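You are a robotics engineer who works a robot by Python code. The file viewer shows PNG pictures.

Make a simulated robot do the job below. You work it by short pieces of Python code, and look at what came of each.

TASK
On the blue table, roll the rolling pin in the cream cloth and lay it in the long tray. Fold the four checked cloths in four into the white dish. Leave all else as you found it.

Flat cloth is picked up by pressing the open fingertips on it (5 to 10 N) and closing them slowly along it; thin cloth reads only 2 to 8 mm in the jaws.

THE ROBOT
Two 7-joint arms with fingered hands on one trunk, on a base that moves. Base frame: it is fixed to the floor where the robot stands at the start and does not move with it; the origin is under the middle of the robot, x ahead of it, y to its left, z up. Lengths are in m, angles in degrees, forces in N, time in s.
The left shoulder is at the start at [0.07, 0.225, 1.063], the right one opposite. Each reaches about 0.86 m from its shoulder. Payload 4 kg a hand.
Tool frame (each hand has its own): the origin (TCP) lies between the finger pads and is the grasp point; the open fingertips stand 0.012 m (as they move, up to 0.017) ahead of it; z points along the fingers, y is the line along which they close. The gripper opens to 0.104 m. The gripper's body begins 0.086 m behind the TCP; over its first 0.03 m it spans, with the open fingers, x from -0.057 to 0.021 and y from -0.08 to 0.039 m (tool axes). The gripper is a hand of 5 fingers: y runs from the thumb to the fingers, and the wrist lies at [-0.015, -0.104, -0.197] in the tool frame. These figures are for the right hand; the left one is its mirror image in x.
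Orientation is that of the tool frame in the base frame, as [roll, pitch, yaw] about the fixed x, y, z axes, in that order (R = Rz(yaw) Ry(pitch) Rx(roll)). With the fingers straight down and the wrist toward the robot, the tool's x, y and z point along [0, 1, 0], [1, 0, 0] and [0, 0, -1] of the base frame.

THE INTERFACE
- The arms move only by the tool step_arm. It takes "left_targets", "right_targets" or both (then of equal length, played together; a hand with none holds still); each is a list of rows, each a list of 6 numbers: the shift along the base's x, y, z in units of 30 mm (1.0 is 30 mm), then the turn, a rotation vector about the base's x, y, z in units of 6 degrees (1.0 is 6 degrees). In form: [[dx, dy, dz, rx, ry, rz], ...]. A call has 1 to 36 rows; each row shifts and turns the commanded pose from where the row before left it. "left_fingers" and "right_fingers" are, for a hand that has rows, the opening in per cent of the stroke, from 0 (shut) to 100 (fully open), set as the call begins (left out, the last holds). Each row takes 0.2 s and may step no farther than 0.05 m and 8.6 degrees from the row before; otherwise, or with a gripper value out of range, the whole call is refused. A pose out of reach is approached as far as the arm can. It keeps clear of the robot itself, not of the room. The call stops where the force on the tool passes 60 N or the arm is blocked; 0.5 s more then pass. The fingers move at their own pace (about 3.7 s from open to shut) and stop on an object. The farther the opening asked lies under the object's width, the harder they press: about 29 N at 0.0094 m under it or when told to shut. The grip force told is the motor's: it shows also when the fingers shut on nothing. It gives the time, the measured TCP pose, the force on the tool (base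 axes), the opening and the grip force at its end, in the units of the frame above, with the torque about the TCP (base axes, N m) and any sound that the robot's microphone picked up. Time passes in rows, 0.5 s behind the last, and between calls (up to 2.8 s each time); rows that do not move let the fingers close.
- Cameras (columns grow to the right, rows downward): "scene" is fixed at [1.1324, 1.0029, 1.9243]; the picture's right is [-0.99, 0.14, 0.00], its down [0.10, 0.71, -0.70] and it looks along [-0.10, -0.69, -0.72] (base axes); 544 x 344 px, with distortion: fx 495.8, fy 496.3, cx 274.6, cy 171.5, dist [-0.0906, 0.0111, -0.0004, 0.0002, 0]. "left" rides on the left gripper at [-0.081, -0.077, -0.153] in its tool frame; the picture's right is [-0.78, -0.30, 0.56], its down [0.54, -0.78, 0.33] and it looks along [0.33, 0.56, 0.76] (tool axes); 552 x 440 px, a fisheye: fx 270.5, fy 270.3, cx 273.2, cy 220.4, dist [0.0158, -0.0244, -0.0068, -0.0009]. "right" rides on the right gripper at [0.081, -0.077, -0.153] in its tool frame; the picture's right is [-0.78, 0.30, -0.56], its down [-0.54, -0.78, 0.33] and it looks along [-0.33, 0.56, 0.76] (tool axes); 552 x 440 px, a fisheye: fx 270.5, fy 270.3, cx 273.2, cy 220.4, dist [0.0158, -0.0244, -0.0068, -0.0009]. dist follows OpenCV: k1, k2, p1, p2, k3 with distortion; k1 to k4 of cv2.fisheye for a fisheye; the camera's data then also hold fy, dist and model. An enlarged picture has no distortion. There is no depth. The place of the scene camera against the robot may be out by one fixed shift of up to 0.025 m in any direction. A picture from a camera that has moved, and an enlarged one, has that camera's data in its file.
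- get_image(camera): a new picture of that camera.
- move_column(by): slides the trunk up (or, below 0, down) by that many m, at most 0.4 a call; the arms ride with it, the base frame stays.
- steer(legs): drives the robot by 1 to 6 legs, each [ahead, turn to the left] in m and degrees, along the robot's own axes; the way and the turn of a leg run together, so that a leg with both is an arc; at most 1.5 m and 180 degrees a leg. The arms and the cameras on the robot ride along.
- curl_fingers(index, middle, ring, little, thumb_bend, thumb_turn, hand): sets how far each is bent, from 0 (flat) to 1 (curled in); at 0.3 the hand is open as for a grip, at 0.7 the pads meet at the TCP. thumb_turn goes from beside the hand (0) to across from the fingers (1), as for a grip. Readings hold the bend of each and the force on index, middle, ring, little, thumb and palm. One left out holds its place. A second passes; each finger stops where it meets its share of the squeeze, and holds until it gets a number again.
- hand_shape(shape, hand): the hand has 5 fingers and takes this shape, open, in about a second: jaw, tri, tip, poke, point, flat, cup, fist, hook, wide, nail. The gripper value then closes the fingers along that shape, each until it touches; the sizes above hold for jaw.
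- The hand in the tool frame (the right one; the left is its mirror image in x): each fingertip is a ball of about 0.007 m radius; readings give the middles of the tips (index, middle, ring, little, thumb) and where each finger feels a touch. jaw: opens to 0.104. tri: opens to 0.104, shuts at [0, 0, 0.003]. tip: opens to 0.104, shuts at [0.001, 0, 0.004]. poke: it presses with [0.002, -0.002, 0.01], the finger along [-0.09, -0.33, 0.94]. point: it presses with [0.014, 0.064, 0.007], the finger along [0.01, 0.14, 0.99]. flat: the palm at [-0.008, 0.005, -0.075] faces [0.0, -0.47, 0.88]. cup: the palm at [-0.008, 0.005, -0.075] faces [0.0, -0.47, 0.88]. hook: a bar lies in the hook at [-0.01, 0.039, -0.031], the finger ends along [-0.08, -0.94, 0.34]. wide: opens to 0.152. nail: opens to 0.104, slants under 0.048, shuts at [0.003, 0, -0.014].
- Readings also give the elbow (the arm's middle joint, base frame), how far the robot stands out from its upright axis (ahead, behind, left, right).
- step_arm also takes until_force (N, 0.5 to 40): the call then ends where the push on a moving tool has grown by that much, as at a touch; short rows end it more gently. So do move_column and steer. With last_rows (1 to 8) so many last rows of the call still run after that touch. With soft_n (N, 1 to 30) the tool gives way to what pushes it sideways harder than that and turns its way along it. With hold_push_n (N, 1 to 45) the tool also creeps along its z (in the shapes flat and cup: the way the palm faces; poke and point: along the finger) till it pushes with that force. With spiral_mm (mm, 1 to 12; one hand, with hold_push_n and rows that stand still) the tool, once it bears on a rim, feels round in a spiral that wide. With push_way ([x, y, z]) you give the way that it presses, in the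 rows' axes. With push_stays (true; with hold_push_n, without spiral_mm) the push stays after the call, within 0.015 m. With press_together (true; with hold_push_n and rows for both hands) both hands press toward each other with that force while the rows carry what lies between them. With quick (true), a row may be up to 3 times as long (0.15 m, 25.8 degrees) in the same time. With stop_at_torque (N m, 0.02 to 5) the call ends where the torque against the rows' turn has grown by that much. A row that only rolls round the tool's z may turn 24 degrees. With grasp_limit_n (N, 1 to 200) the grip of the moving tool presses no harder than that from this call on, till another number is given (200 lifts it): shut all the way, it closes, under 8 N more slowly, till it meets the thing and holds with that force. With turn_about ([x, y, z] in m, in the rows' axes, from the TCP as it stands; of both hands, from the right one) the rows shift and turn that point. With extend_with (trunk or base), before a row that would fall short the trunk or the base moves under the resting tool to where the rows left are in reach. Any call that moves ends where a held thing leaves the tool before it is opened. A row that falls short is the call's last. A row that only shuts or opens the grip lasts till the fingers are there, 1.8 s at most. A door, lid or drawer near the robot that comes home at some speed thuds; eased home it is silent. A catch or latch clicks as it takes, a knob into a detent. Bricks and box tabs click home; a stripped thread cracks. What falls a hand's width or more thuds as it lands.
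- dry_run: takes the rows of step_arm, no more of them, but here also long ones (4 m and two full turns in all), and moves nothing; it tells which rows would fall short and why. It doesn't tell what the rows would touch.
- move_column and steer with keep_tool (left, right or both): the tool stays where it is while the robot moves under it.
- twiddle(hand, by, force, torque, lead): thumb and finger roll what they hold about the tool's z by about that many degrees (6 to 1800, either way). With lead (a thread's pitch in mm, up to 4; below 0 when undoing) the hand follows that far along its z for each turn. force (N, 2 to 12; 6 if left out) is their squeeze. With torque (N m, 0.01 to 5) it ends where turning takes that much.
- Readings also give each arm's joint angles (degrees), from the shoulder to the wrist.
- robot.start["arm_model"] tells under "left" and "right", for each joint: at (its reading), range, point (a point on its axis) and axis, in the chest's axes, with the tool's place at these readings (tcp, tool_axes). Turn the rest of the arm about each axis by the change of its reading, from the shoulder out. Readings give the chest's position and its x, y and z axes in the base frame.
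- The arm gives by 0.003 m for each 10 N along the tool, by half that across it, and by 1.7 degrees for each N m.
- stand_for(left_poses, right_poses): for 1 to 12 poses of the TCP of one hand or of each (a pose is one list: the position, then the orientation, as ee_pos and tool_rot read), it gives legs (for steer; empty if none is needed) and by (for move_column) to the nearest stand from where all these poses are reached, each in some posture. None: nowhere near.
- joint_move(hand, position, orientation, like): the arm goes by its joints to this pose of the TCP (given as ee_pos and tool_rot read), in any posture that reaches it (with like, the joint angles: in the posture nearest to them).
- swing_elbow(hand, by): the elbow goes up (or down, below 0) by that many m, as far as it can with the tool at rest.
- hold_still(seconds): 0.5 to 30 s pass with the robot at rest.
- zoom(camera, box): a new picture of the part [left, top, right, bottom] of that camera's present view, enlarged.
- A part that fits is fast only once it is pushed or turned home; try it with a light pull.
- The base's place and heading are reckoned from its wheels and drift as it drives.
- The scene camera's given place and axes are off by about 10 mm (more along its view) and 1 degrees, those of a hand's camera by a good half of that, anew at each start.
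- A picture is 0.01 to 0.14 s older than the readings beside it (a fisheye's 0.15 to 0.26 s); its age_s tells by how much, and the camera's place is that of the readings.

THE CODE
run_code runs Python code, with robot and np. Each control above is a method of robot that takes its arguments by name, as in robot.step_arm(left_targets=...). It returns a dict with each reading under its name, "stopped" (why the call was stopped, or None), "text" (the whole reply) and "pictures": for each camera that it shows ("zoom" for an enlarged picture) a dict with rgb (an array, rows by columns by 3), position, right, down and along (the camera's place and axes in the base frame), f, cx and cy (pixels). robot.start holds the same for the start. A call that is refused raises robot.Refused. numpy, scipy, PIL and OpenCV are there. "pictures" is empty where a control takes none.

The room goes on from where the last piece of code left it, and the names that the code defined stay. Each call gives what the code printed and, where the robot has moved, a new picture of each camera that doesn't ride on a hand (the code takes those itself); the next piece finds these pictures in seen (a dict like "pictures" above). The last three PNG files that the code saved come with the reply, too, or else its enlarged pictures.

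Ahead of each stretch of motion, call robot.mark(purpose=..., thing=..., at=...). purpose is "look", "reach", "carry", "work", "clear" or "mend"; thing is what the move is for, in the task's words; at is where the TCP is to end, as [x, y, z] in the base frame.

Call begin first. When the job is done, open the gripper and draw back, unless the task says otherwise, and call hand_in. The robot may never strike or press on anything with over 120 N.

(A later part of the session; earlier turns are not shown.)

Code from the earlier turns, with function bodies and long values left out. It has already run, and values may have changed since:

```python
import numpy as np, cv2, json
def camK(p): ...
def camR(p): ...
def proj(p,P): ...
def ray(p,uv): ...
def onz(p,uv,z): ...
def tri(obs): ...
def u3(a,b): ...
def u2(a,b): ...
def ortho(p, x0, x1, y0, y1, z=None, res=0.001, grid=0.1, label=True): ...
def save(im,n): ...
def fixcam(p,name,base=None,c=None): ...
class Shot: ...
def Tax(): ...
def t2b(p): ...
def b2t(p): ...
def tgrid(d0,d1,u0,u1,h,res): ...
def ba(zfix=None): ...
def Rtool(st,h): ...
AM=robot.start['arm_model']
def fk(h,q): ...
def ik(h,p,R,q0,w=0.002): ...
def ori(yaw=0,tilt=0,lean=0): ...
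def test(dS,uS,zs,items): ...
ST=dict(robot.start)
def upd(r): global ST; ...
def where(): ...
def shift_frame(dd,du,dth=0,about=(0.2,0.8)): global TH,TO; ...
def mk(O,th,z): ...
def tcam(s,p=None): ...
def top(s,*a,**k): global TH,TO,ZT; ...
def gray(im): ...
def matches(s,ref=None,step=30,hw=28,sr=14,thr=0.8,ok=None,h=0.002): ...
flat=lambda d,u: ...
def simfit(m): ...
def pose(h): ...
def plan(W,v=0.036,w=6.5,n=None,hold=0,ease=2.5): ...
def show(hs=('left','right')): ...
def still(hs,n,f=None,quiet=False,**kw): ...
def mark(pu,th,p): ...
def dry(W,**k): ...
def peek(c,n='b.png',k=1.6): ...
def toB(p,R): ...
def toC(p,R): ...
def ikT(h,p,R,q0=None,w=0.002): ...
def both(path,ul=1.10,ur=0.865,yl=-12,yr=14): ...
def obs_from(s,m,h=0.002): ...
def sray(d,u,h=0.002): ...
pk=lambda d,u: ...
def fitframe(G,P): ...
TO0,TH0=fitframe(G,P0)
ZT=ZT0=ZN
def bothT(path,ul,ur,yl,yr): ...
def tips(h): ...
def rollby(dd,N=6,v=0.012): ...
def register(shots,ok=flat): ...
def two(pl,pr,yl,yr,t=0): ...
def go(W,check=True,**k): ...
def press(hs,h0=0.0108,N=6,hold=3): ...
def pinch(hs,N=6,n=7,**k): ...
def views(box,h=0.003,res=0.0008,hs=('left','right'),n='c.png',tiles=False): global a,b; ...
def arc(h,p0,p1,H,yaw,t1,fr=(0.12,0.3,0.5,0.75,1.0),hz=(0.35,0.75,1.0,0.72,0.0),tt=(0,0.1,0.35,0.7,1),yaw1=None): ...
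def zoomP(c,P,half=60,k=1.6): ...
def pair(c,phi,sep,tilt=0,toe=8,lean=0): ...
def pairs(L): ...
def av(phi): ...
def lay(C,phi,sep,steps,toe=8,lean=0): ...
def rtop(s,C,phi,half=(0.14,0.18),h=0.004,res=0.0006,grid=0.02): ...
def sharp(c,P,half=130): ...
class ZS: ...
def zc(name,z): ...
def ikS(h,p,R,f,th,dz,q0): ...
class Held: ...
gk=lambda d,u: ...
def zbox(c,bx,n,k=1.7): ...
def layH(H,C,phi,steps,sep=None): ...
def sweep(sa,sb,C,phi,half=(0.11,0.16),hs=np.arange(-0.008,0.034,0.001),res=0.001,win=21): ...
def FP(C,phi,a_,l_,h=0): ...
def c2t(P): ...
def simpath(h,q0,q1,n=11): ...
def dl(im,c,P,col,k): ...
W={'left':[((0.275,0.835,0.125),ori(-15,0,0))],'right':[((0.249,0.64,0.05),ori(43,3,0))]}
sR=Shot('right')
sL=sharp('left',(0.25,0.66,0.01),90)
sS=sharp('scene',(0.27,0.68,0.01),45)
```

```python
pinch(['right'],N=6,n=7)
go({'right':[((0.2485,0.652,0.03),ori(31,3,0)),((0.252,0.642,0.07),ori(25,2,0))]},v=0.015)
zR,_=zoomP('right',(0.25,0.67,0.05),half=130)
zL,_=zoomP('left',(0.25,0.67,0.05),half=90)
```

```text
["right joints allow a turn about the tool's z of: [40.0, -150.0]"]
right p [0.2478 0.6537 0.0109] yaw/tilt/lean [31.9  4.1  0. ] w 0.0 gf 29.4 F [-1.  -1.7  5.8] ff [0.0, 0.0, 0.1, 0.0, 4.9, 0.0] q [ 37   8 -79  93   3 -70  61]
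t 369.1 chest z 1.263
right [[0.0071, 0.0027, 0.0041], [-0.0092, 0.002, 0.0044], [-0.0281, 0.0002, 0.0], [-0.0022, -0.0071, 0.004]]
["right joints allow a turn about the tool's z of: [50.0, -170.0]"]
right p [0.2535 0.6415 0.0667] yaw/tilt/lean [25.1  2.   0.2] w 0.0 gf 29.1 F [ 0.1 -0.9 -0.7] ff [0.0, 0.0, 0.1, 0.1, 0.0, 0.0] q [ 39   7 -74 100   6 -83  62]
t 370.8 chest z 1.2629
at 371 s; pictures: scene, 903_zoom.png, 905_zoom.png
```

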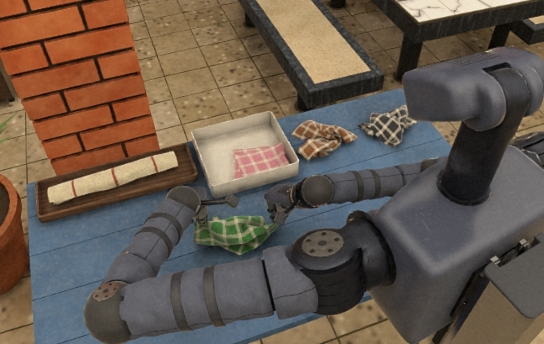

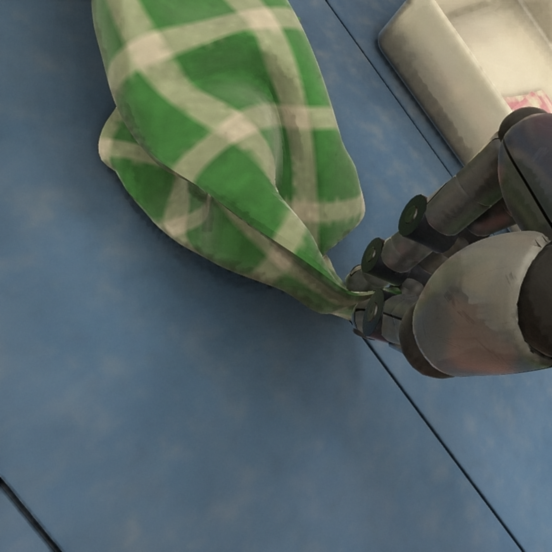

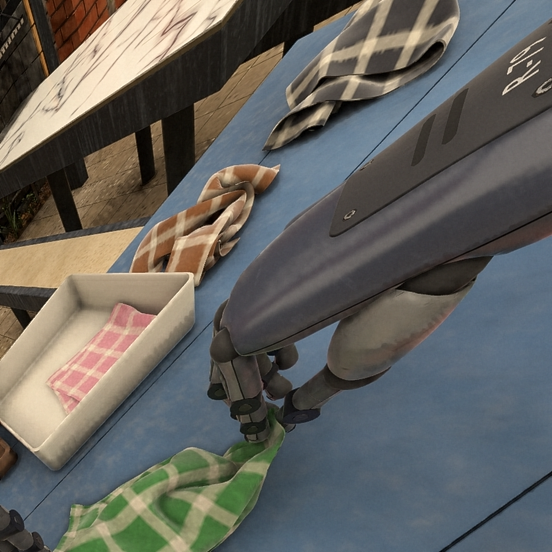

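```python
L=[((0.272,0.73,0.15),8,0.205,0,12),((0.295,0.72,0.20),22,0.218,0,9),((0.315,0.72,0.22),38,0.224,0,8)]
W={'left':[],'right':[]}
for c,phi,sep,t,toe in L:
    pr=pair(c,phi,sep,t,toe)
    print(pr if not isinstance(pr,dict) else {k:np.round(v[0],3) for k,v in pr.items()})
    break
import dis
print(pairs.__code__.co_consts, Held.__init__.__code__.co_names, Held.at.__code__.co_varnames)
```

```text
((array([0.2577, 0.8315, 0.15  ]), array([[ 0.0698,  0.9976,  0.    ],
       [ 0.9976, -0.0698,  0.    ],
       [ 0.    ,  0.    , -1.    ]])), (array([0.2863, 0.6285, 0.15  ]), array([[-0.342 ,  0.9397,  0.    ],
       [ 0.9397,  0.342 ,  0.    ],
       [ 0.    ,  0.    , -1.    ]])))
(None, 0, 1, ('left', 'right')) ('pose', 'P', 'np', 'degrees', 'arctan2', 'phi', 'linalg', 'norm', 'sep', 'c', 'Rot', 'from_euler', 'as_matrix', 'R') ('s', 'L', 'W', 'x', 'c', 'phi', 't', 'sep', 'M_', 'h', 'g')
at 371 s; pictures: none, as the robot has not moved
```

```python
W=pairs([((0.272,0.73,0.15),8,0.205,0,12),((0.295,0.72,0.20),22,0.218,0,9),((0.315,0.72,0.225),38,0.224,0,8)])
mark('mend','green checked cloth',(0.315,0.72,0.225))
go(W,v=0.025)
peek('left','a.png'); peek('right','b.png')
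zS,_=zoomP('scene',(0.315,0.72,0.12),half=70)
```

```text
["left joints allow a turn about the tool's z of: [250.0, -80.0]", "right joints allow a turn about the tool's z of: [110.0, -100.0]"]
left p [0.2463 0.8078 0.2249] yaw/tilt/lean [30.2 -0.1  0.2] w 0.0 gf 29.2 F [ 1.1  0.1 -0.7] ff [0.1, 0.0, 0.1, 0.0, 0.1, 0.1] q [ 75  64 -82 131  45 -89  88]
right p [0.3839 0.6321 0.2246] yaw/tilt/lean [45.8 -0.2 -0. ] w 0.0 gf 29.1 F [-0.6 -0.7 -1.4] ff [0.0, 0.1, 0.0, 0.2, 0.1, 0.0] q [ 60   8 -57  88  41 -80  24]
t 373.7 chest z 1.2631
at 374 s; pictures: scene, a.png, b.png
```

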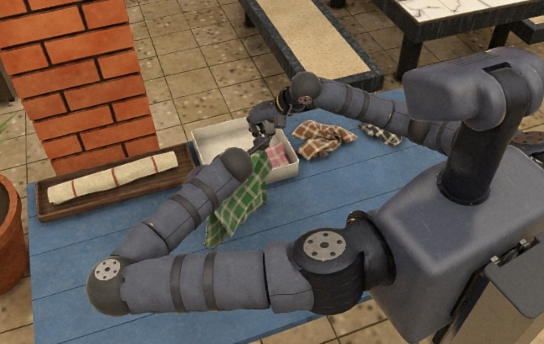

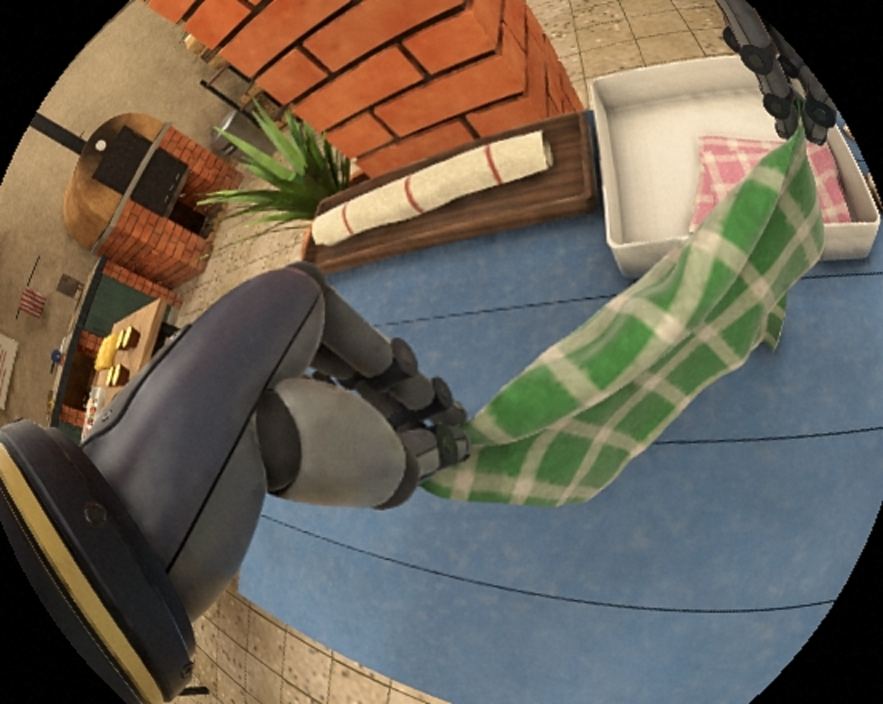

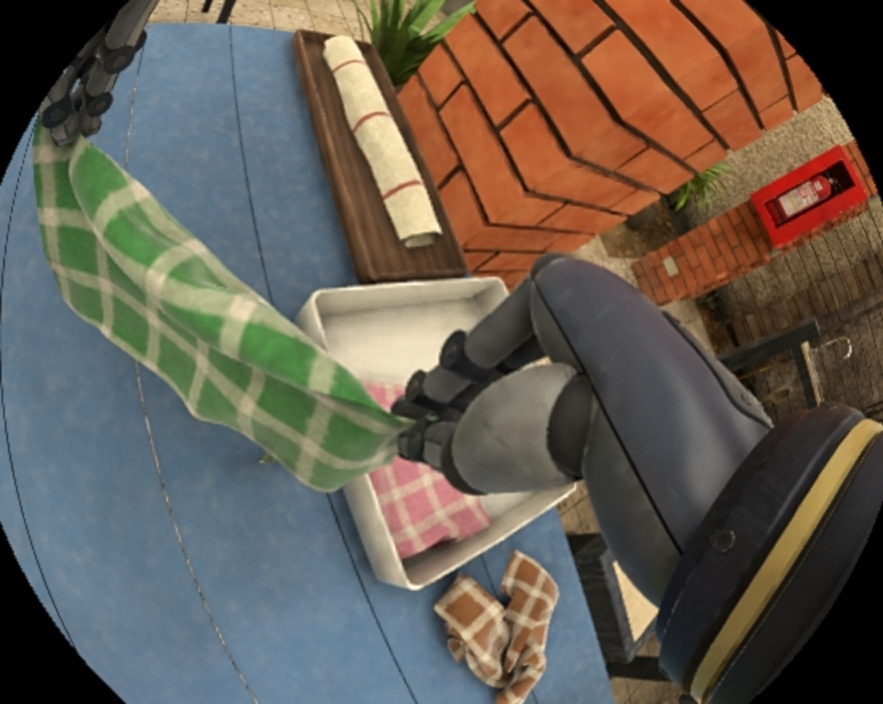

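```python
zS,_=zoomP('scene',(0.315,0.72,0.12),half=60)
zL,_=zoomP('left',(0.33,0.69,0.12),half=90)
zR,_=zoomP('right',(0.30,0.73,0.12),half=130)
```

```text
at 376 s; pictures: 915_zoom.png, 917_zoom.png, 919_zoom.png
```

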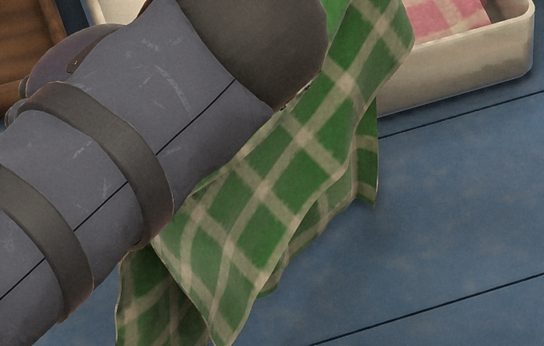

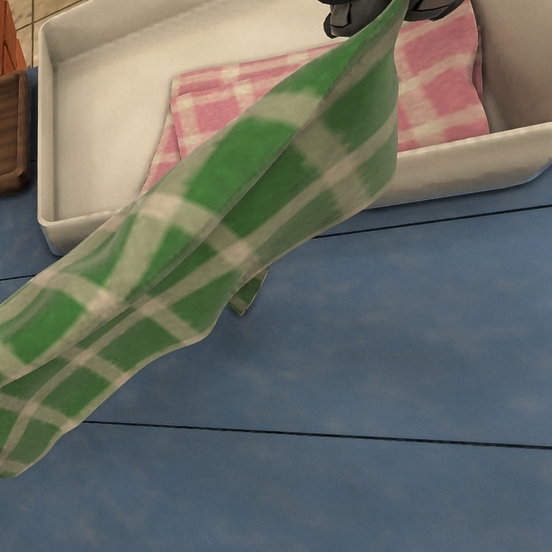

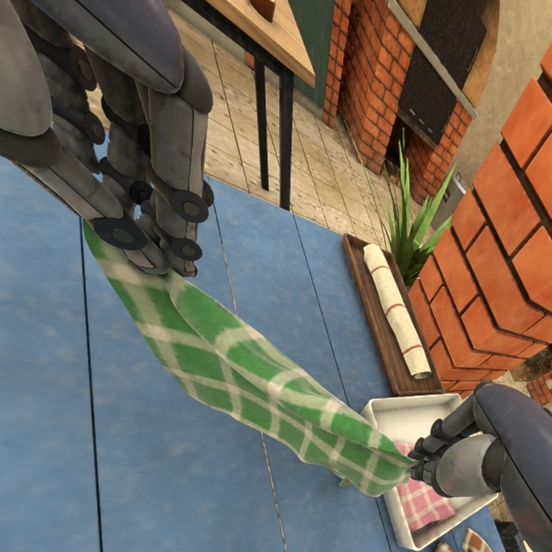

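```python
def vplane(s,c,phi,off=0,half=0.17,h0=-0.02,h1=0.25,res=0.0005,grid=0.02):
    l=np.arange(half,-half,-res); hh=np.arange(h1,h0,-res)
    Lg,Hg=np.meshgrid(l,hh)
    a=av(phi); a=np.array([a[0],a[1],0]); lf=np.array([-a[1],a[0],0])
    P=np.array([c[0],c[1],0])+off*a+Lg[...,None]*lf+Hg[...,None]*np.array([0,0,1])
    if s.name=='scene': B=mk(TO0,TH0,ZT0)(P) if callable(mk(TO0,TH0,ZT0)) else None
    else: B=t2b(P)
    im=s.sample(B)
    if isinstance(im,tuple): im=im[0]
    im=np.ascontiguousarray(im).copy(); o=im.copy()
    for x in np.arange(-half//grid*grid,half,grid):
        px=int((half-x)/res); cv2.line(o,(px,0),(px,im.shape[0]),(0,255,200),1); cv2.putText(im,'%.2f'%x,(px,12),0,0.35,(255,255,255),1)
    for y in np.arange(np.ceil(h0/grid)*grid,h1,grid):
        py=int((h1-y)/res); cv2.line(o,(0,py),(im.shape[1],py),(0,255,200),1); cv2.putText(im,'%.2f'%y,(0,py),0,0.35,(255,255,255),1)
    return cv2.addWeighted(im,0.75,o,0.25,0)
print(mk(TO0,TH0,ZT0))
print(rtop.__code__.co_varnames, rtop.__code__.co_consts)
```

```text
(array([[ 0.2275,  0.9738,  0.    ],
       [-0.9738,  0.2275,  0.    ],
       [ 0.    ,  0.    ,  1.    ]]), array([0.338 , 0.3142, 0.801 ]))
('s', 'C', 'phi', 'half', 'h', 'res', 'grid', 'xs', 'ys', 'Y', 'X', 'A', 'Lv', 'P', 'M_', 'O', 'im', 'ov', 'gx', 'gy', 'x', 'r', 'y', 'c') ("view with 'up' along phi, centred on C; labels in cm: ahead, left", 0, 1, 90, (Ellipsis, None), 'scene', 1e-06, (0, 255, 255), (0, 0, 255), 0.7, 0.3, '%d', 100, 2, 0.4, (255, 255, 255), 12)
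at 376 s; pictures: none, as the robot has not moved
```

```python
def sampT(s,P):
    if s.name=='scene':
        M_,O=mk(TO0,TH0,ZT0); B=P@M_.T+O
    else: B=t2b(P)
    im=s.sample(B)
    if isinstance(im,tuple): im=im[0]
    return np.ascontiguousarray(im).copy()
def vplane(s,c,phi,off=0,half=0.17,h0=-0.02,h1=0.25,res=0.0005,grid=0.02):
    l=np.arange(half,-half,-res); hh=np.arange(h1,h0,-res)
    Lg,Hg=np.meshgrid(l,hh)
    a=av(phi); a=np.array([a[0],a[1],0]); lf=np.array([-a[1],a[0],0])
    P=np.array([c[0],c[1],0])+off*a+Lg[...,None]*lf+Hg[...,None]*np.array([0,0,1])
    im=sampT(s,P); o=im.copy()
    for x in np.arange(np.ceil(-half/grid)*grid,half,grid):
        px=int((half-x)/res); cv2.line(o,(px,0),(px,im.shape[0]),(0,255,200),1); cv2.putText(im,'%d'%round(x*100),(px,12),0,0.4,(255,255,255),1)
    for y in np.arange(np.ceil(h0/grid)*grid,h1,grid):
        py=int((h1-y)/res); cv2.line(o,(0,py),(im.shape[1],py),(0,255,200),1); cv2.putText(im,'%d'%round(y*100),(0,py),0,0.4,(255,255,255),1)
    return cv2.addWeighted(im,0.75,o,0.25,0)
M_,O=mk(TO0,TH0,ZT0); print(t2b([0.3,0.7,0]), np.array([0.3,0.7,0])@M_.T+O, np.array([0.3,0.7,0])@M_+O)
sS=sharp('scene',(0.315,0.72,0.12),80)
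save(vplane(sS,(0.315,0.72),38,res=0.0004),'a.png')
zS2=zbox('scene',[190,140,290,260],'b.png',k=2)
```

```text
[1.0211 0.216  0.801 ] [1.0879 0.1813 0.801 ] [-0.2754  0.7656  0.801 ]
at 376 s; pictures: a.png, b.png
```

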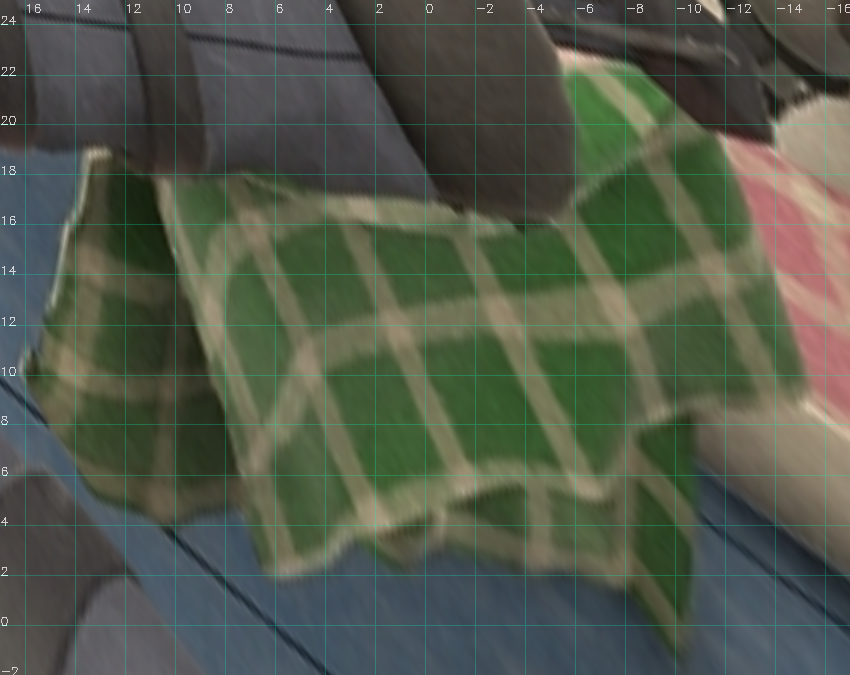

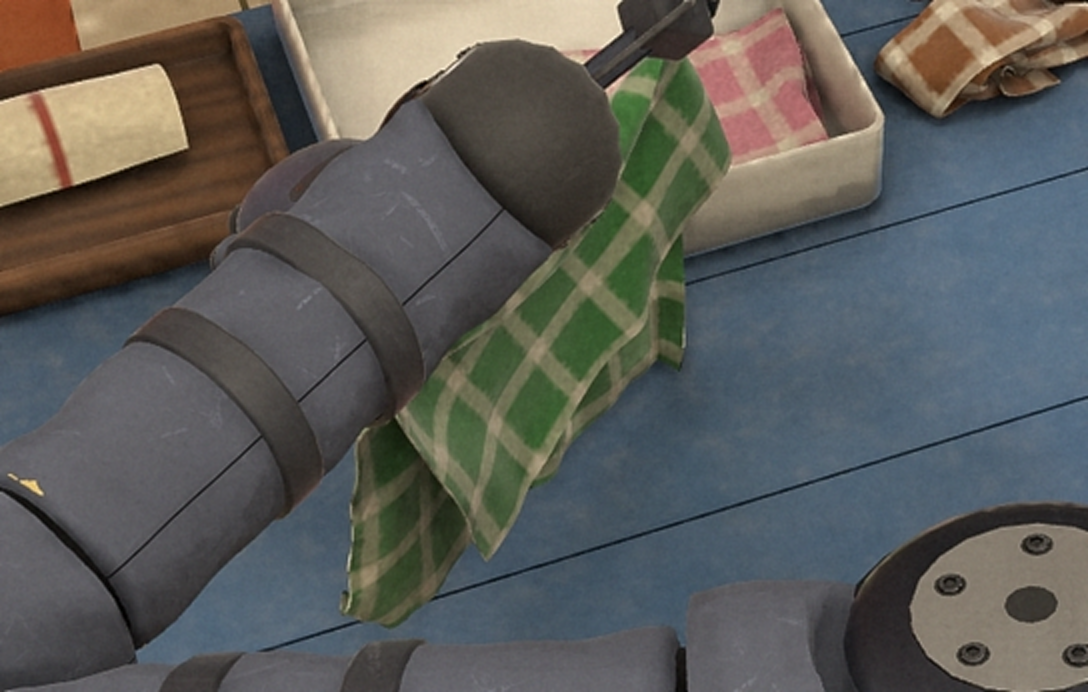

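```python
cR,cS,cL=zc('right',zR),zc('scene',zS),zc('left',zL)
print('far-right',tri([(cS,(375,207)),(cL,(243,315)),(cR,(340,487))]))
print('near-right?',tri([(cS,(415,45)),(cL,(395,192)),(cR,(375,495))]))
print('hem bump',tri([(cS,(290,262)),(cL,(205,337)),(cR,(305,462))]))
zS3=robot.zoom(camera='scene',box=[190,170,260,255])['pictures']['zoom']
zL3,_=zoomP('left',(0.25,0.76,0.10),half=110)
zR3,_=zoomP('right',(0.25,0.78,0.10),half=80)
```

```text
far-right (array([ 0.363 ,  0.6437, -0.0008]), [0.0008, 0.0019, 0.0012])
near-right? (array([0.3624, 0.6155, 0.1423]), [0.0003, 0.003, 0.0033])
hem bump (array([0.3275, 0.6921, 0.0237]), [0.02, 0.0239, 0.0077])
at 376 s; pictures: 927_zoom.png, 929_zoom.png, 931_zoom.png
```

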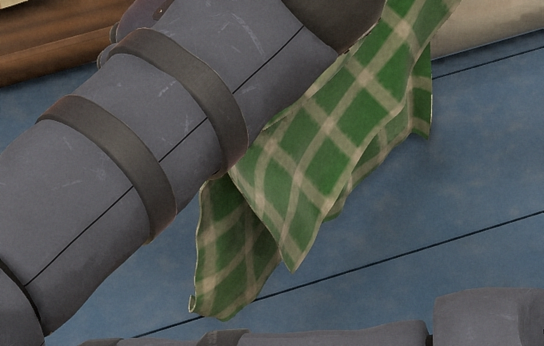

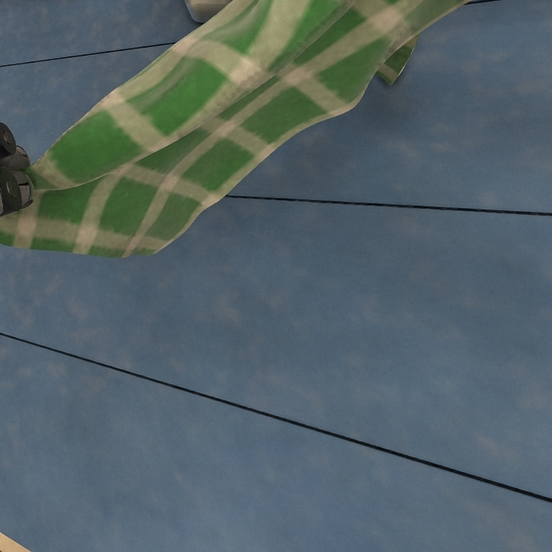

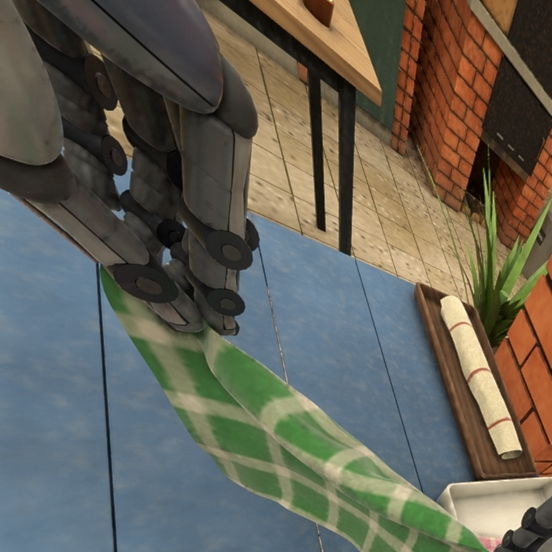

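```python
RG={h:np.array(AM[h]['range']) for h in('left','right')}
def pathik(W,dz=0,f=0,th=0,q0=None,verbose=False):
    out={}
    for h,L in W.items():
        q=np.array(ST[h+'_joint angles']) if q0 is None else q0[h]
        worst=1e9; err=0; qs=[]
        for p,R in L:
            r=ikS(h,np.array(p,float),R,f,th,dz,q); q=r[0]; qs.append(q)
            m=np.minimum(q-RG[h][:,0],RG[h][:,1]-q); worst=min(worst,m.min()); err=max(err,r[1]+r[2]/500)
            if verbose: print(h,np.round(p,3),q,r[1],r[2])
        out[h]=(worst,round(float(err),4))
    return out
def zsteps(F,phi,sep=0.24,T=(0,0,0,0,0,0,0)):
    S=[(0.02,0.345),(-0.08,0.29),(-0.17,0.235),(-0.28,0.16),(-0.19,0.15),(-0.10,0.09),(-0.035,0.018)]
    return pairs([((*(np.array(F)+s*av(phi)[:2]),h),phi,sep,t,6) for (s,h),t in zip(S,T)])
for F,phi in [((0.39,0.5),0),((0.39,0.62),0),((0.36,0.68),20),((0.33,0.72),35),((0.33,0.80),35),((0.31,0.76),45)]:
    for dz,f in [(0,0),(0.17,0),(0,-0.12)]:
        print(F,phi,dz,f,pathik(zsteps(F,phi),dz=dz,f=f))
```

```text
(0.39, 0.5) 0 0 0 {'left': (np.float64(0.0), 0.0399), 'right': (np.float64(0.0), 0.0693)}
(0.39, 0.5) 0 0.17 0 {'left': (np.float64(17.0), 0.0), 'right': (np.float64(11.0), 0.0)}
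(0.39, 0.5) 0 0 -0.12 {'left': (np.float64(11.0), 0.0), 'right': (np.float64(3.0), 0.0)}
(0.39, 0.62) 0 0 0 {'left': (np.float64(0.0), 0.0402), 'right': (np.float64(2.0), 0.0)}
(0.39, 0.62) 0 0.17 0 {'left': (np.float64(16.0), 0.0), 'right': (np.float64(23.0), 0.0)}
(0.39, 0.62) 0 0 -0.12 {'left': (np.float64(12.0), 0.0), 'right': (np.float64(17.0), 0.0)}
(0.36, 0.68) 20 0 0 {'left': (np.float64(0.0), 0.0899), 'right': (np.float64(0.0), 0.0149)}
(0.36, 0.68) 20 0.17 0 {'left': (np.float64(9.0), 0.0), 'right': (np.float64(20.0), 0.0)}
(0.36, 0.68) 20 0 -0.12 {'left': (np.float64(0.0), 0.0), 'right': (np.float64(15.0), 0.0)}
(0.33, 0.72) 35 0 0 {'left': (np.float64(0.0), 0.0641), 'right': (np.float64(0.0), 0.0005)}
(0.33, 0.72) 35 0.17 0 {'left': (np.float64(5.0), 0.0), 'right': (np.float64(22.0), 0.0)}
(0.33, 0.72) 35 0 -0.12 {'left': (np.float64(0.0), 0.0031), 'right': (np.float64(17.0), 0.0)}
(0.33, 0.8) 35 0 0 {'left': (np.float64(0.0), 0.1005), 'right': (np.float64(9.0), 0.0)}
(0.33, 0.8) 35 0.17 0 {'left': (np.float64(6.0), 0.0), 'right': (np.float64(2.0), 0.0151)}
(0.33, 0.8) 35 0 -0.12 {'left': (np.float64(0.0), 0.0138), 'right': (np.float64(0.0), 0.0222)}
(0.31, 0.76) 45 0 0 {'left': (np.float64(0.0), 0.0542), 'right': (np.float64(7.0), 0.0)}
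(0.31, 0.76) 45 0.17 0 {'left': (np.float64(4.0), 0.0), 'right': (np.float64(5.0), 0.0028)}
(0.31, 0.76) 45 0 -0.12 {'left': (np.float64(2.0), 0.0), 'right': (np.float64(0.0), 0.1958)}
at 376 s; pictures: none, as the robot has not moved
```

```python
mark('mend','green checked cloth',(0.315,0.72,0.225))
x=upd(robot.move_column(by=0.16,keep_tool='both')); show()
H=Held(); print(H.c,H.phi,H.sep)
def PP(C,phi,s,h): return (*(np.array(C)+s*av(phi)[:2]),h)
C=(0.315,0.72)
W=H.at([(PP(C,36,-0.05,0.195),36,0),(PP(C,36,-0.11,0.155),34,0),(PP(C,36,-0.17,0.105),31,2),(PP(C,36,-0.215,0.06),29,3),(PP(C,36,-0.24,0.03),28,4)])
print(pathik(W,verbose=True))
r=dry(W)
```

```text
left p [0.2468 0.8082 0.2246] yaw/tilt/lean [30.1 -0.1  0.2] w 0.0 gf 28.9 F [ 0.4 -0.2 -0.1] ff [0.0, 0.1, 0.0, 0.1, 0.0, 0.0] q [ 59  59 -93 119  22 -74  98]
right p [0.384  0.6318 0.2236] yaw/tilt/lean [45.7 -0.2 -0.1] w 0.0 gf 28.8 F [-0.1 -1.3 -3. ] ff [0.0, 0.0, 0.0, 0.0, 0.0, 0.0] q [ 48   8 -63  76  32 -60  22]
t 378.5 chest z 1.4229
[0.3154 0.72   0.2241] 37.88825543531476 0.2234837130530992
left [0.209 0.781 0.195] [ 18.  52. -54. 122.   7. -81.  81.] 0.0 0.0
left [0.164 0.748 0.155] [ -9.  34. -32. 123. -10. -77.  62.] 0.0 0.0
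left [0.12  0.716 0.105] [-13.  36. -43. 119. -22. -70.  74.] 0.0 0.0
left [0.087 0.691 0.06 ] [-15.  35. -51. 112. -32. -66.  83.] 0.0 0.0
left [0.068 0.678 0.03 ] [-15.  33. -54. 106. -38. -63.  88.] 0.0 0.0
right [0.34  0.6   0.195] [ 47.  17. -73.  87.  29. -58.  35.] 0.0 0.0
right [0.288 0.563 0.155] [ 34.  22. -69.  96.  18. -60.  37.] 0.0 0.0
right [0.235 0.524 0.105] [ 17.  25. -62. 101.   3. -55.  38.] 0.0 0.0
right [0.195 0.496 0.06 ] [  7.  27. -61. 100.  -7. -48.  43.] 0.0 0.0
right [0.173 0.48  0.03 ] [  3.  28. -62.  97. -15. -43.  49.] 0.0 0.0
{'left': (np.float64(21.0), 0.0), 'right': (np.float64(40.0), 0.0)}
every row is in reach
at 379 s; pictures: scene
```

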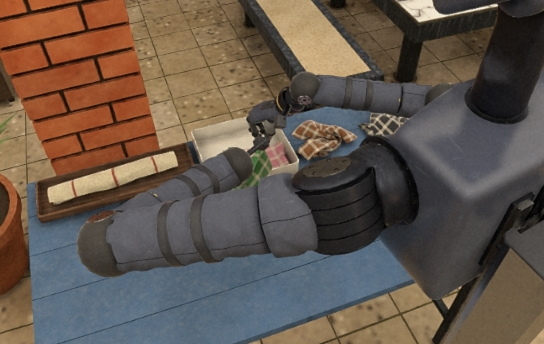

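```python
mark('mend','green checked cloth',PP(C,36,-0.24,0.03))
go(W,v=0.025)
sL=Shot('left'); sR=Shot('right')
save(np.hstack([top(q,0.02,0.44,0.44,0.90,h=0.003,res=0.0007,grid=0.02) for q in (sL,sR)]),'c.png')
```

```text
["left joints allow a turn about the tool's z of: [340.0, -100.0]", "right joints allow a turn about the tool's z of: [80.0, -70.0]"]
left p [0.0679 0.6774 0.0309] yaw/tilt/lean [20.2  3.9  0.9] w 0.0 gf 29.1 F [0.8 1.  1.6] ff [0.0, 0.0, 0.0, 0.1, 0.0, 0.0] q [  28   38 -110  106  -21  -82  122]
right p [0.173  0.4796 0.0306] yaw/tilt/lean [35.9  3.8 -0.7] w 0.0 gf 28.3 F [ 0.1 -0.3 -1.1] ff [0.0, 0.0, 0.0, 0.0, 0.0, 0.0] q [  6  29 -65  97 -16 -44  53]
t 382.4 chest z 1.4227
at 382 s; pictures: scene, c.png
```

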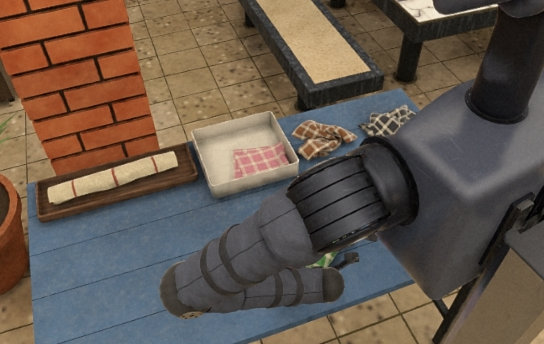

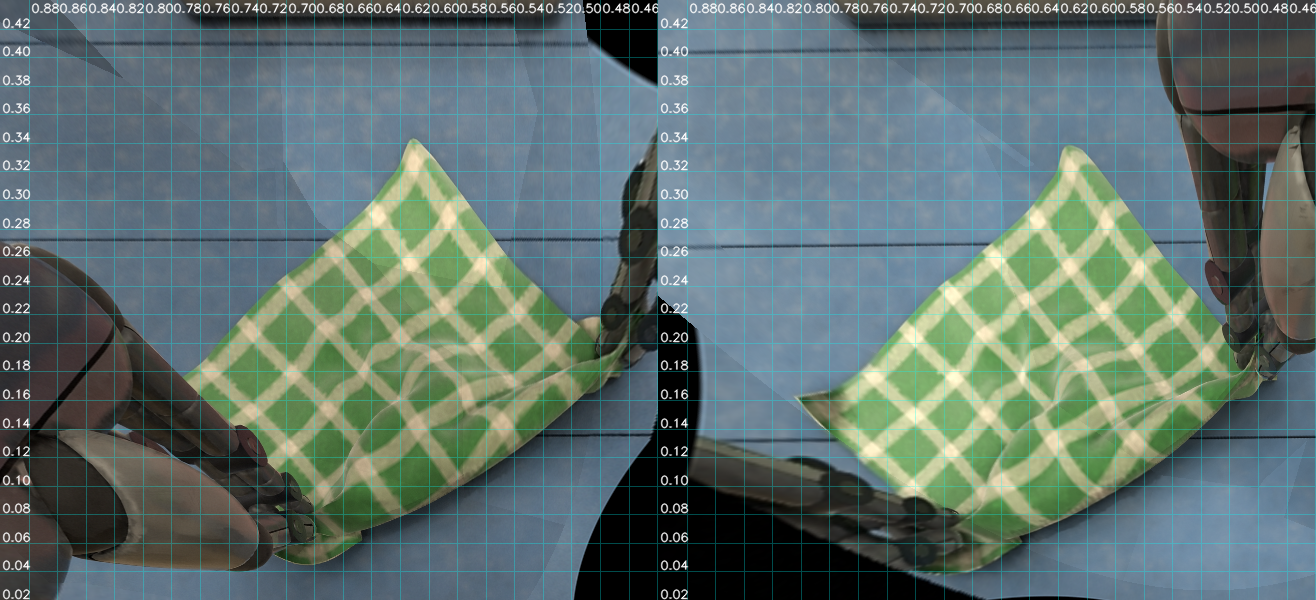

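```python
phi=46; a=av(phi)[:2]; lf=np.array([-a[1],a[0]])
cr=np.array([0.342,0.631]); cl=np.array([0.155,0.808])
pr=cr-0.028*a+0.018*lf; pl=cl-0.028*a-0.018*lf
mark('mend','green checked cloth',(*((pr+pl)/2),0.05))
still(['left','right'],6,f={'left':34,'right':34},quiet=True)
L0,R0=pose('left'),pose('right')
W={'left':[(L0[0]+[0,0,0.035],L0[1]),((0.10,0.73,0.08),ori(30,2,0)),((*pl,0.05),ori(phi-8,0,0))],
   'right':[(R0[0]+[0,0,0.035],R0[1]),((0.25,0.555,0.08),ori(45,2,0)),((*pr,0.05),ori(phi+6,0,0))]}
go(W,f={'left':30,'right':30},v=0.03)
sL=Shot('left'); sR=Shot('right')
save(np.hstack([top(q,0.02,0.40,0.44,0.86,h=0.002,res=0.0006,grid=0.02) for q in (sL,sR)]),'c.png')
```

```text
["left joints allow a turn about the tool's z of: [340.0, -100.0]", "right joints allow a turn about the tool's z of: [80.0, -70.0]"]
["left joints allow a turn about the tool's z of: [350.0, -110.0]", "right joints allow a turn about the tool's z of: [50.0, -20.0]"]
left p [0.1479 0.7755 0.0503] yaw/tilt/lean [38.   0.3 -0.4] w 0.0312 gf 0.0 F [-0.5 -0.   0.7] ff [0.1, 0.0, 0.1, 0.1, 0.0, 0.0] q [  36   47 -100  104   -3  -74  124]
right p [0.3098 0.6239 0.05  ] yaw/tilt/lean [52.   0.1  0.1] w 0.0314 gf 0.1 F [-0.2 -1.9 -1.7] ff [0.0, 0.0, 0.0, 0.1, 0.0, 0.1] q [ 37   7 -76  62  26 -36  22]
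t 387.0 chest z 1.4236
at 387 s; pictures: scene, c.png
```

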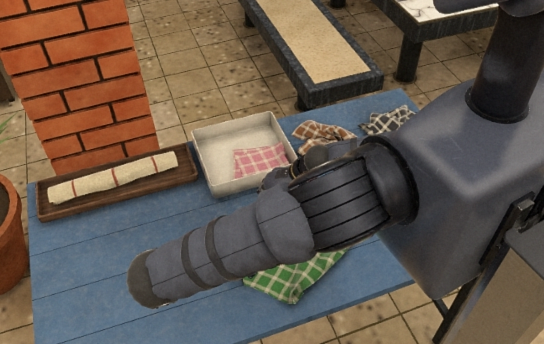

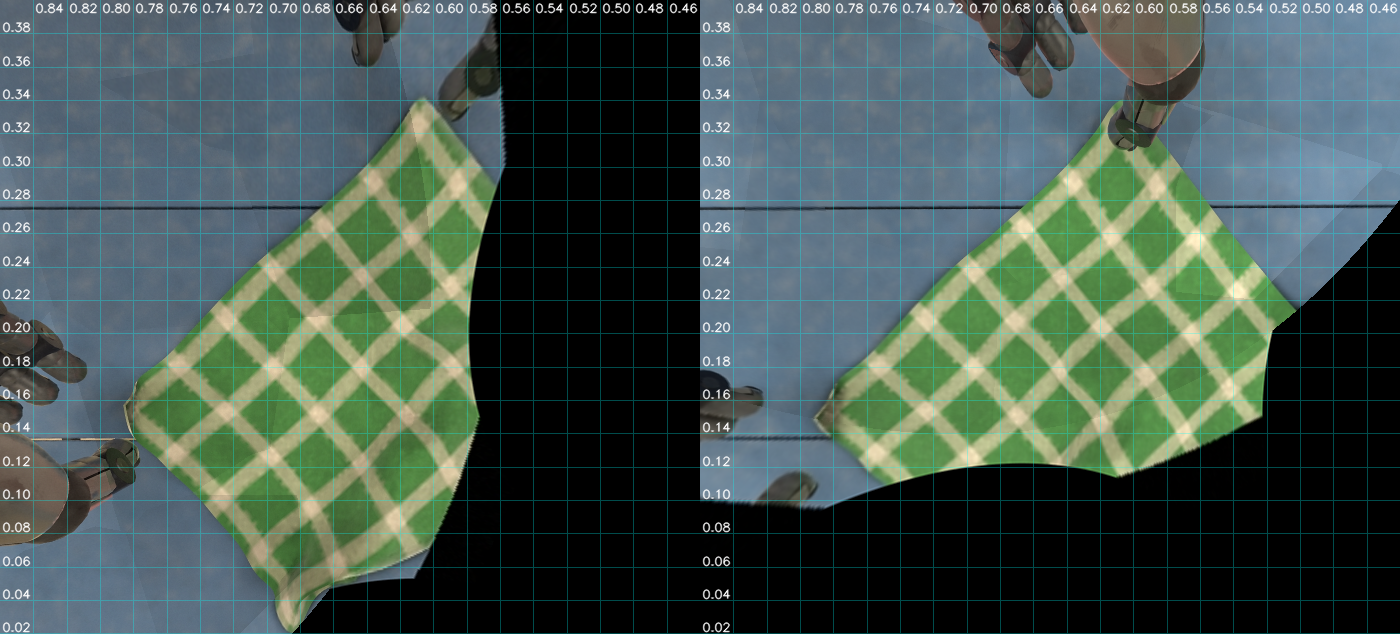

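```python
zL,_=zoomP('left',(0.152,0.775,0.008),half=50)
zR,_=zoomP('right',(0.152,0.775,0.008),half=35)
zL2,_=zoomP('left',(0.33,0.63,0.008),half=30)
```

```text
at 387 s; pictures: 1011_zoom.png, 1013_zoom.png, 1015_zoom.png
```

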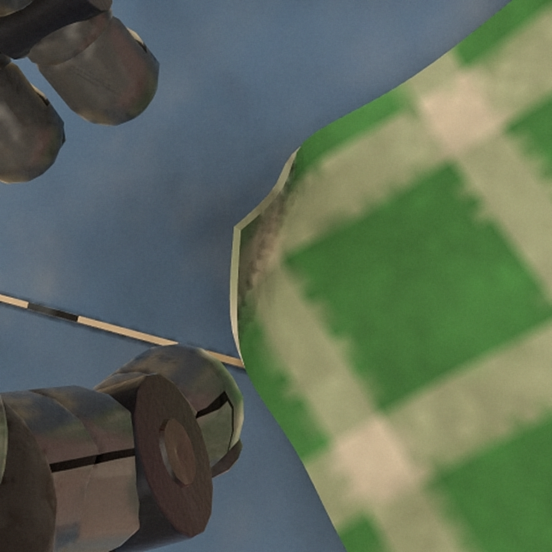

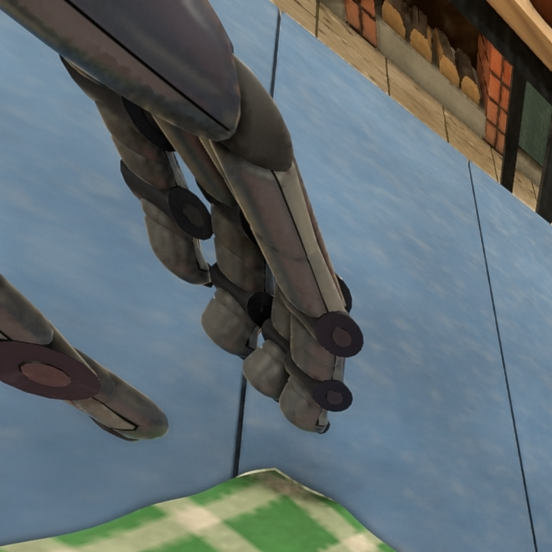

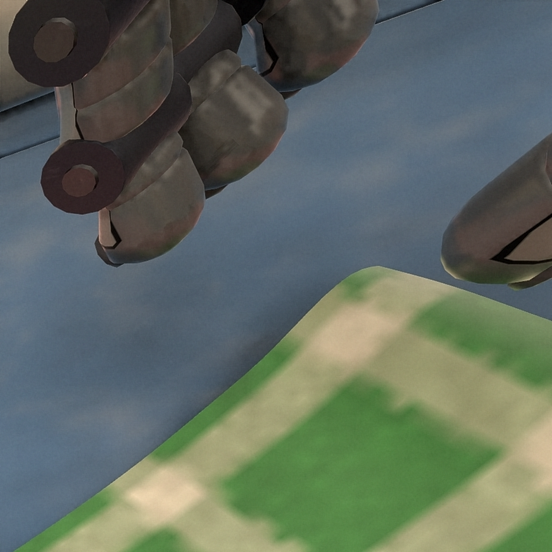

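```python
pl=np.array([0.145,0.7635]); pr=np.array([0.308,0.614])
mark('mend','green checked cloth',(*((pr+pl)/2),0.011))
go({'left':[((*pl,0.03),ori(42,0,0)),((*pl,0.015),ori(42,0,0))],'right':[((*pr,0.03),ori(48,0,0)),((*pr,0.015),ori(48,0,0))]},v=0.012,quiet=True)
press(['left','right'],h0=0.0105,N=7)
zL,_=zoomP('left',(*pl,0.008),half=60); zR,_=zoomP('right',(*pr,0.008),half=60)
```

```text
["left joints allow a turn about the tool's z of: [360.0, -150.0]", "right joints allow a turn about the tool's z of: [40.0, -10.0]"]
["left joints allow a turn about the tool's z of: [350.0, -150.0]", "right joints allow a turn about the tool's z of: [30.0, -10.0]"]
left p [0.1458 0.763  0.0119] yaw/tilt/lean [42.   0.3 -0.2] w 0.0304 gf 0.0 F [0.8 0.5 7.8] ff [0.1, 0.0, 0.0, 0.1, 0.0, 0.1] q [ 32  41 -98  95  -4 -74 127]
right p [0.3082 0.6142 0.0106] yaw/tilt/lean [48.2  0.1 -0.4] w 0.0302 gf 0.1 F [ 1.  -2.5  9. ] ff [0.1, 0.0, 0.0, 0.1, 0.0, 0.1] q [ 34   4 -74  53  20 -30  26]
t 390.0 chest z 1.4236
at 390 s; pictures: scene, 1020_zoom.png, 1022_zoom.png
```

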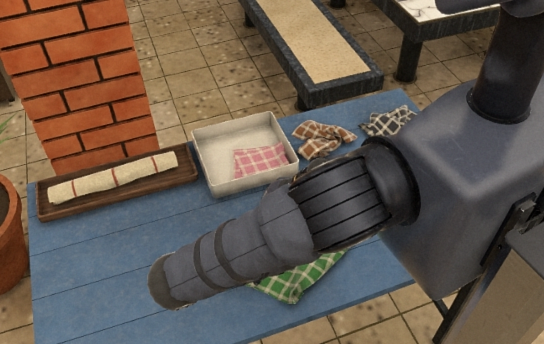

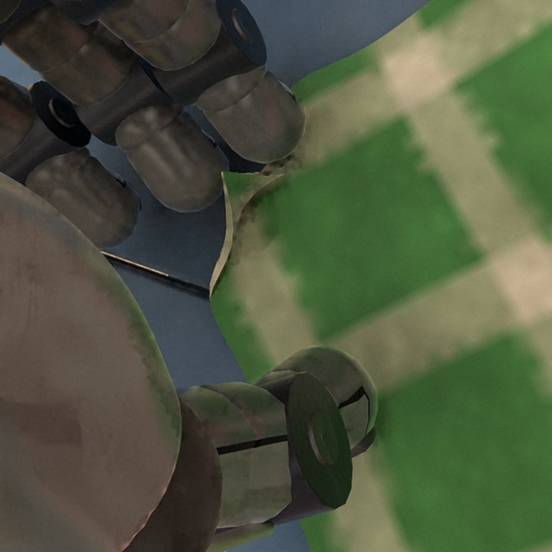

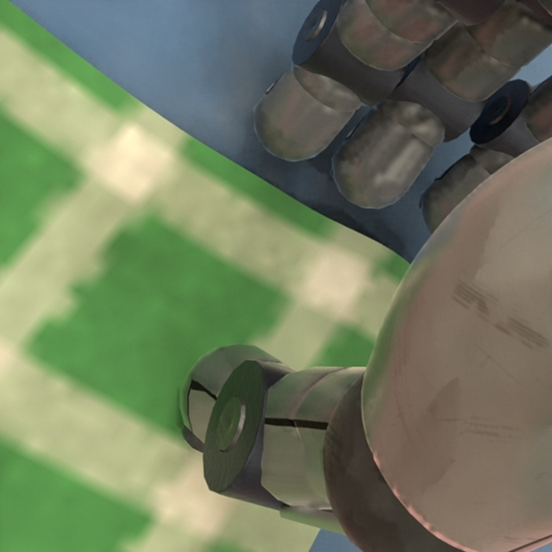

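```python
pinch(['left','right'],N=6,n=8)
H=Held(); print(H.c,H.phi,H.sep)
go(H.at([(PP(H.c[:2],46,0,0.035),H.phi,0,H.sep-0.002),(PP(H.c[:2],46,-0.005,0.08),H.phi-2,0,H.sep-0.003)]),v=0.015)
zL,_=zoomP('left',(0.2,0.70,0.05),half=150); zR,_=zoomP('right',(0.26,0.66,0.05),half=150)
```

```text
["left joints allow a turn about the tool's z of: [350.0, -150.0]", "right joints allow a turn about the tool's z of: [30.0, -10.0]"]
left p [0.146  0.7619 0.0114] yaw/tilt/lean [42.   0.1 -0.2] w 0.0 gf 29.2 F [ 0.8 -1.2  6.4] ff [0.1, 0.0, 0.0, 0.0, 0.0, 0.0] q [ 32  41 -98  95  -4 -74 127]
right p [0.3077 0.6146 0.0118] yaw/tilt/lean [48.2  0.4 -0.3] w 0.0 gf 29.1 F [-0.2 -1.9  5.5] ff [0.0, 0.0, 0.0, 0.0, 0.0, 0.1] q [ 33   4 -74  54  20 -30  26]
t 393.2 chest z 1.4235
left [[-0.007, 0.0012, 0.0032], [0.0102, 0.0012, 0.0036], [0.0274, -0.0003, 0.0005], [0.0013, 0.0039, -0.0002]]
right [[0.0053, 0.0043, 0.0043], [-0.0094, 0.0033, 0.0046], [-0.0272, 0.0, 0.0015], [0.0005, -0.0053, 0.0023]]
[0.2269 0.6882 0.0116] 47.68798347116146 0.21875305712149493
["left joints allow a turn about the tool's z of: [360.0, -90.0]", "right joints allow a turn about the tool's z of: [50.0, -80.0]"]
left p [0.1456 0.7617 0.0773] yaw/tilt/lean [40.4 -0.2  0.4] w 0.0 gf 2.9 F [ 0.5 -0.3 -1.3] ff [0.0, 0.1, 0.0, 0.0, 0.0, 0.0] q [ 36  47 -98 110   0 -81 122]
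right p [0.3006 0.6075 0.0765] yaw/tilt/lean [46.3 -0.1 -0.1] w 0.0 gf 29.0 F [ 0.8  0.3 -1.9] ff [0.1, 0.0, 0.1, 0.1, 0.0, 0.0] q [ 33  11 -70  74  18 -45  30]
t 395.3 chest z 1.4227
at 395 s; pictures: scene, 1028_zoom.png, 1030_zoom.png
```

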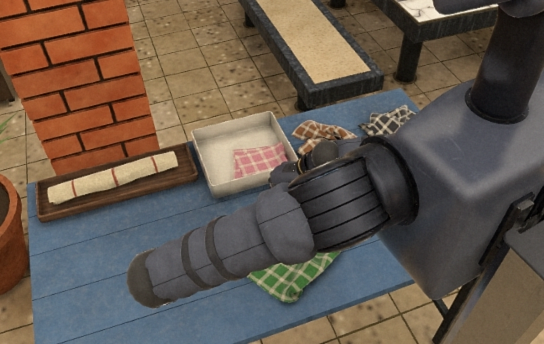

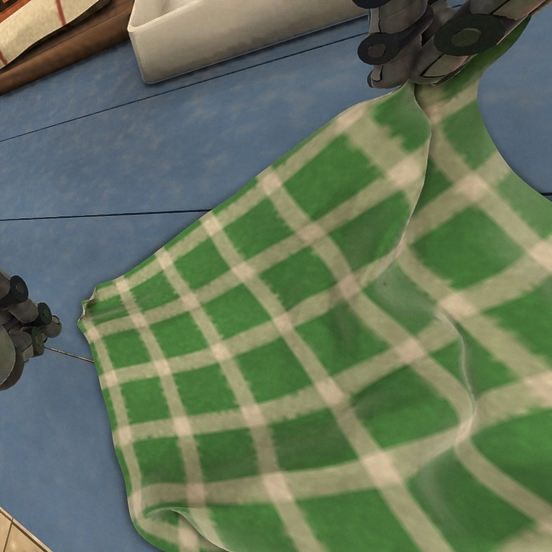

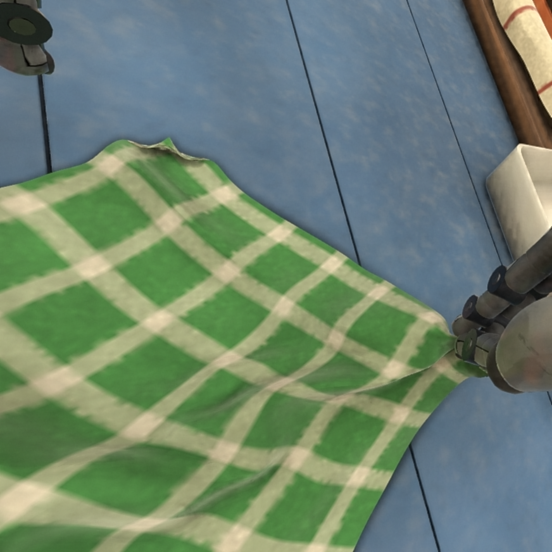

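```python
sL=Shot('left'); sR=sharp('right',(0.15,0.76,0.0),80)
save(np.hstack([top(q,0.07,0.25,0.66,0.84,h=0.002,res=0.0003,grid=0.02) for q in (sL,sR)]),'c.png')
```

```text
at 395 s; pictures: c.png
```

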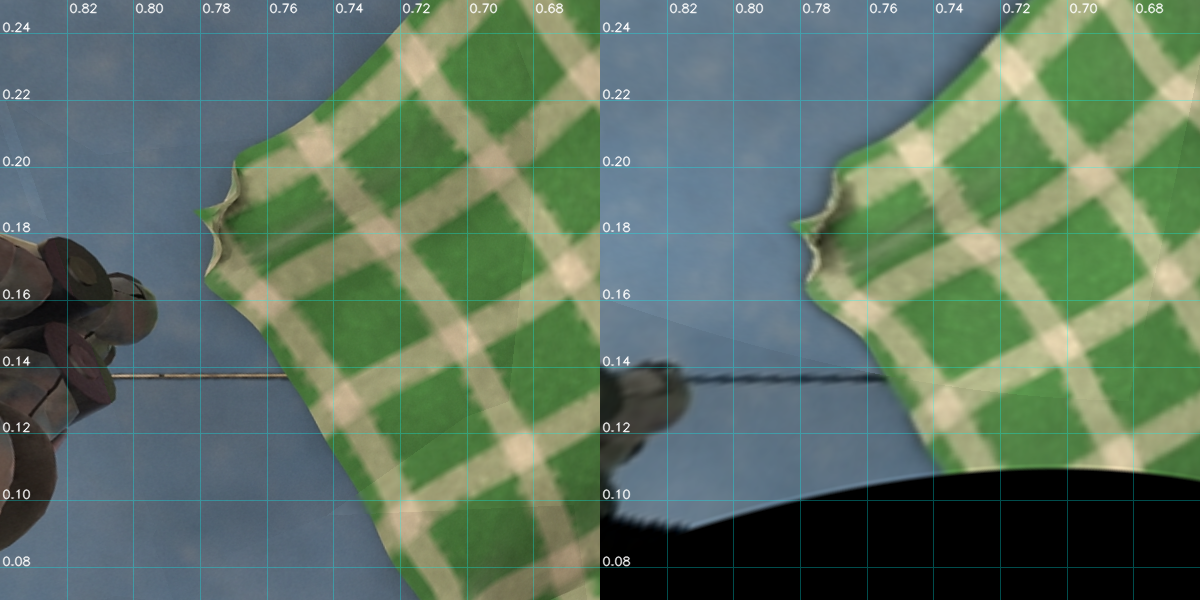

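```python
pl=np.array([0.172,0.747])
mark('mend','green checked cloth',(*pl,0.011))
go({'left':[((0.16,0.754,0.05),ori(36,0,0)),((*pl,0.026),ori(32,0,0)),((*pl,0.015),ori(32,0,0))]},f={'left':38},v=0.01,quiet=True)
press(['left'],h0=0.0105,N=7)
zL,_=zoomP('left',(*pl,0.008),half=60)
pinch(['left'],N=7,n=9)
zL,_=zoomP('left',(*pl,0.008),half=60)
```

```text
["left joints allow a turn about the tool's z of: [350.0, -150.0]"]
["left joints allow a turn about the tool's z of: [350.0, -150.0]"]
left p [0.1731 0.747  0.0116] yaw/tilt/lean [31.7  0.3 -0.3] w 0.041 gf 0.0 F [-0.3 -0.6  5.8] ff [0.0, 0.0, 0.0, 0.0, 0.1, 0.1] q [  35   40 -100   94   -5  -68  120]
t 399.2 chest z 1.4224
["left joints allow a turn about the tool's z of: [350.0, -150.0]"]
left p [0.1727 0.7458 0.0121] yaw/tilt/lean [31.6  0.2 -0.5] w 0.0 gf 28.8 F [ 0.3 -2.   5.9] ff [0.0, 0.0, 0.0, 0.0, 0.0, 0.1] q [  34   40 -100   94   -5  -68  120]
t 403.2 chest z 1.4224
left [[-0.0073, 0.0043, 0.005], [0.0097, 0.0024, 0.0043], [0.0283, 0.0003, 0.0001], [0.0005, -0.0061, 0.0029]]
at 403 s; pictures: scene, 1056_zoom.png, 1059_zoom.png
```

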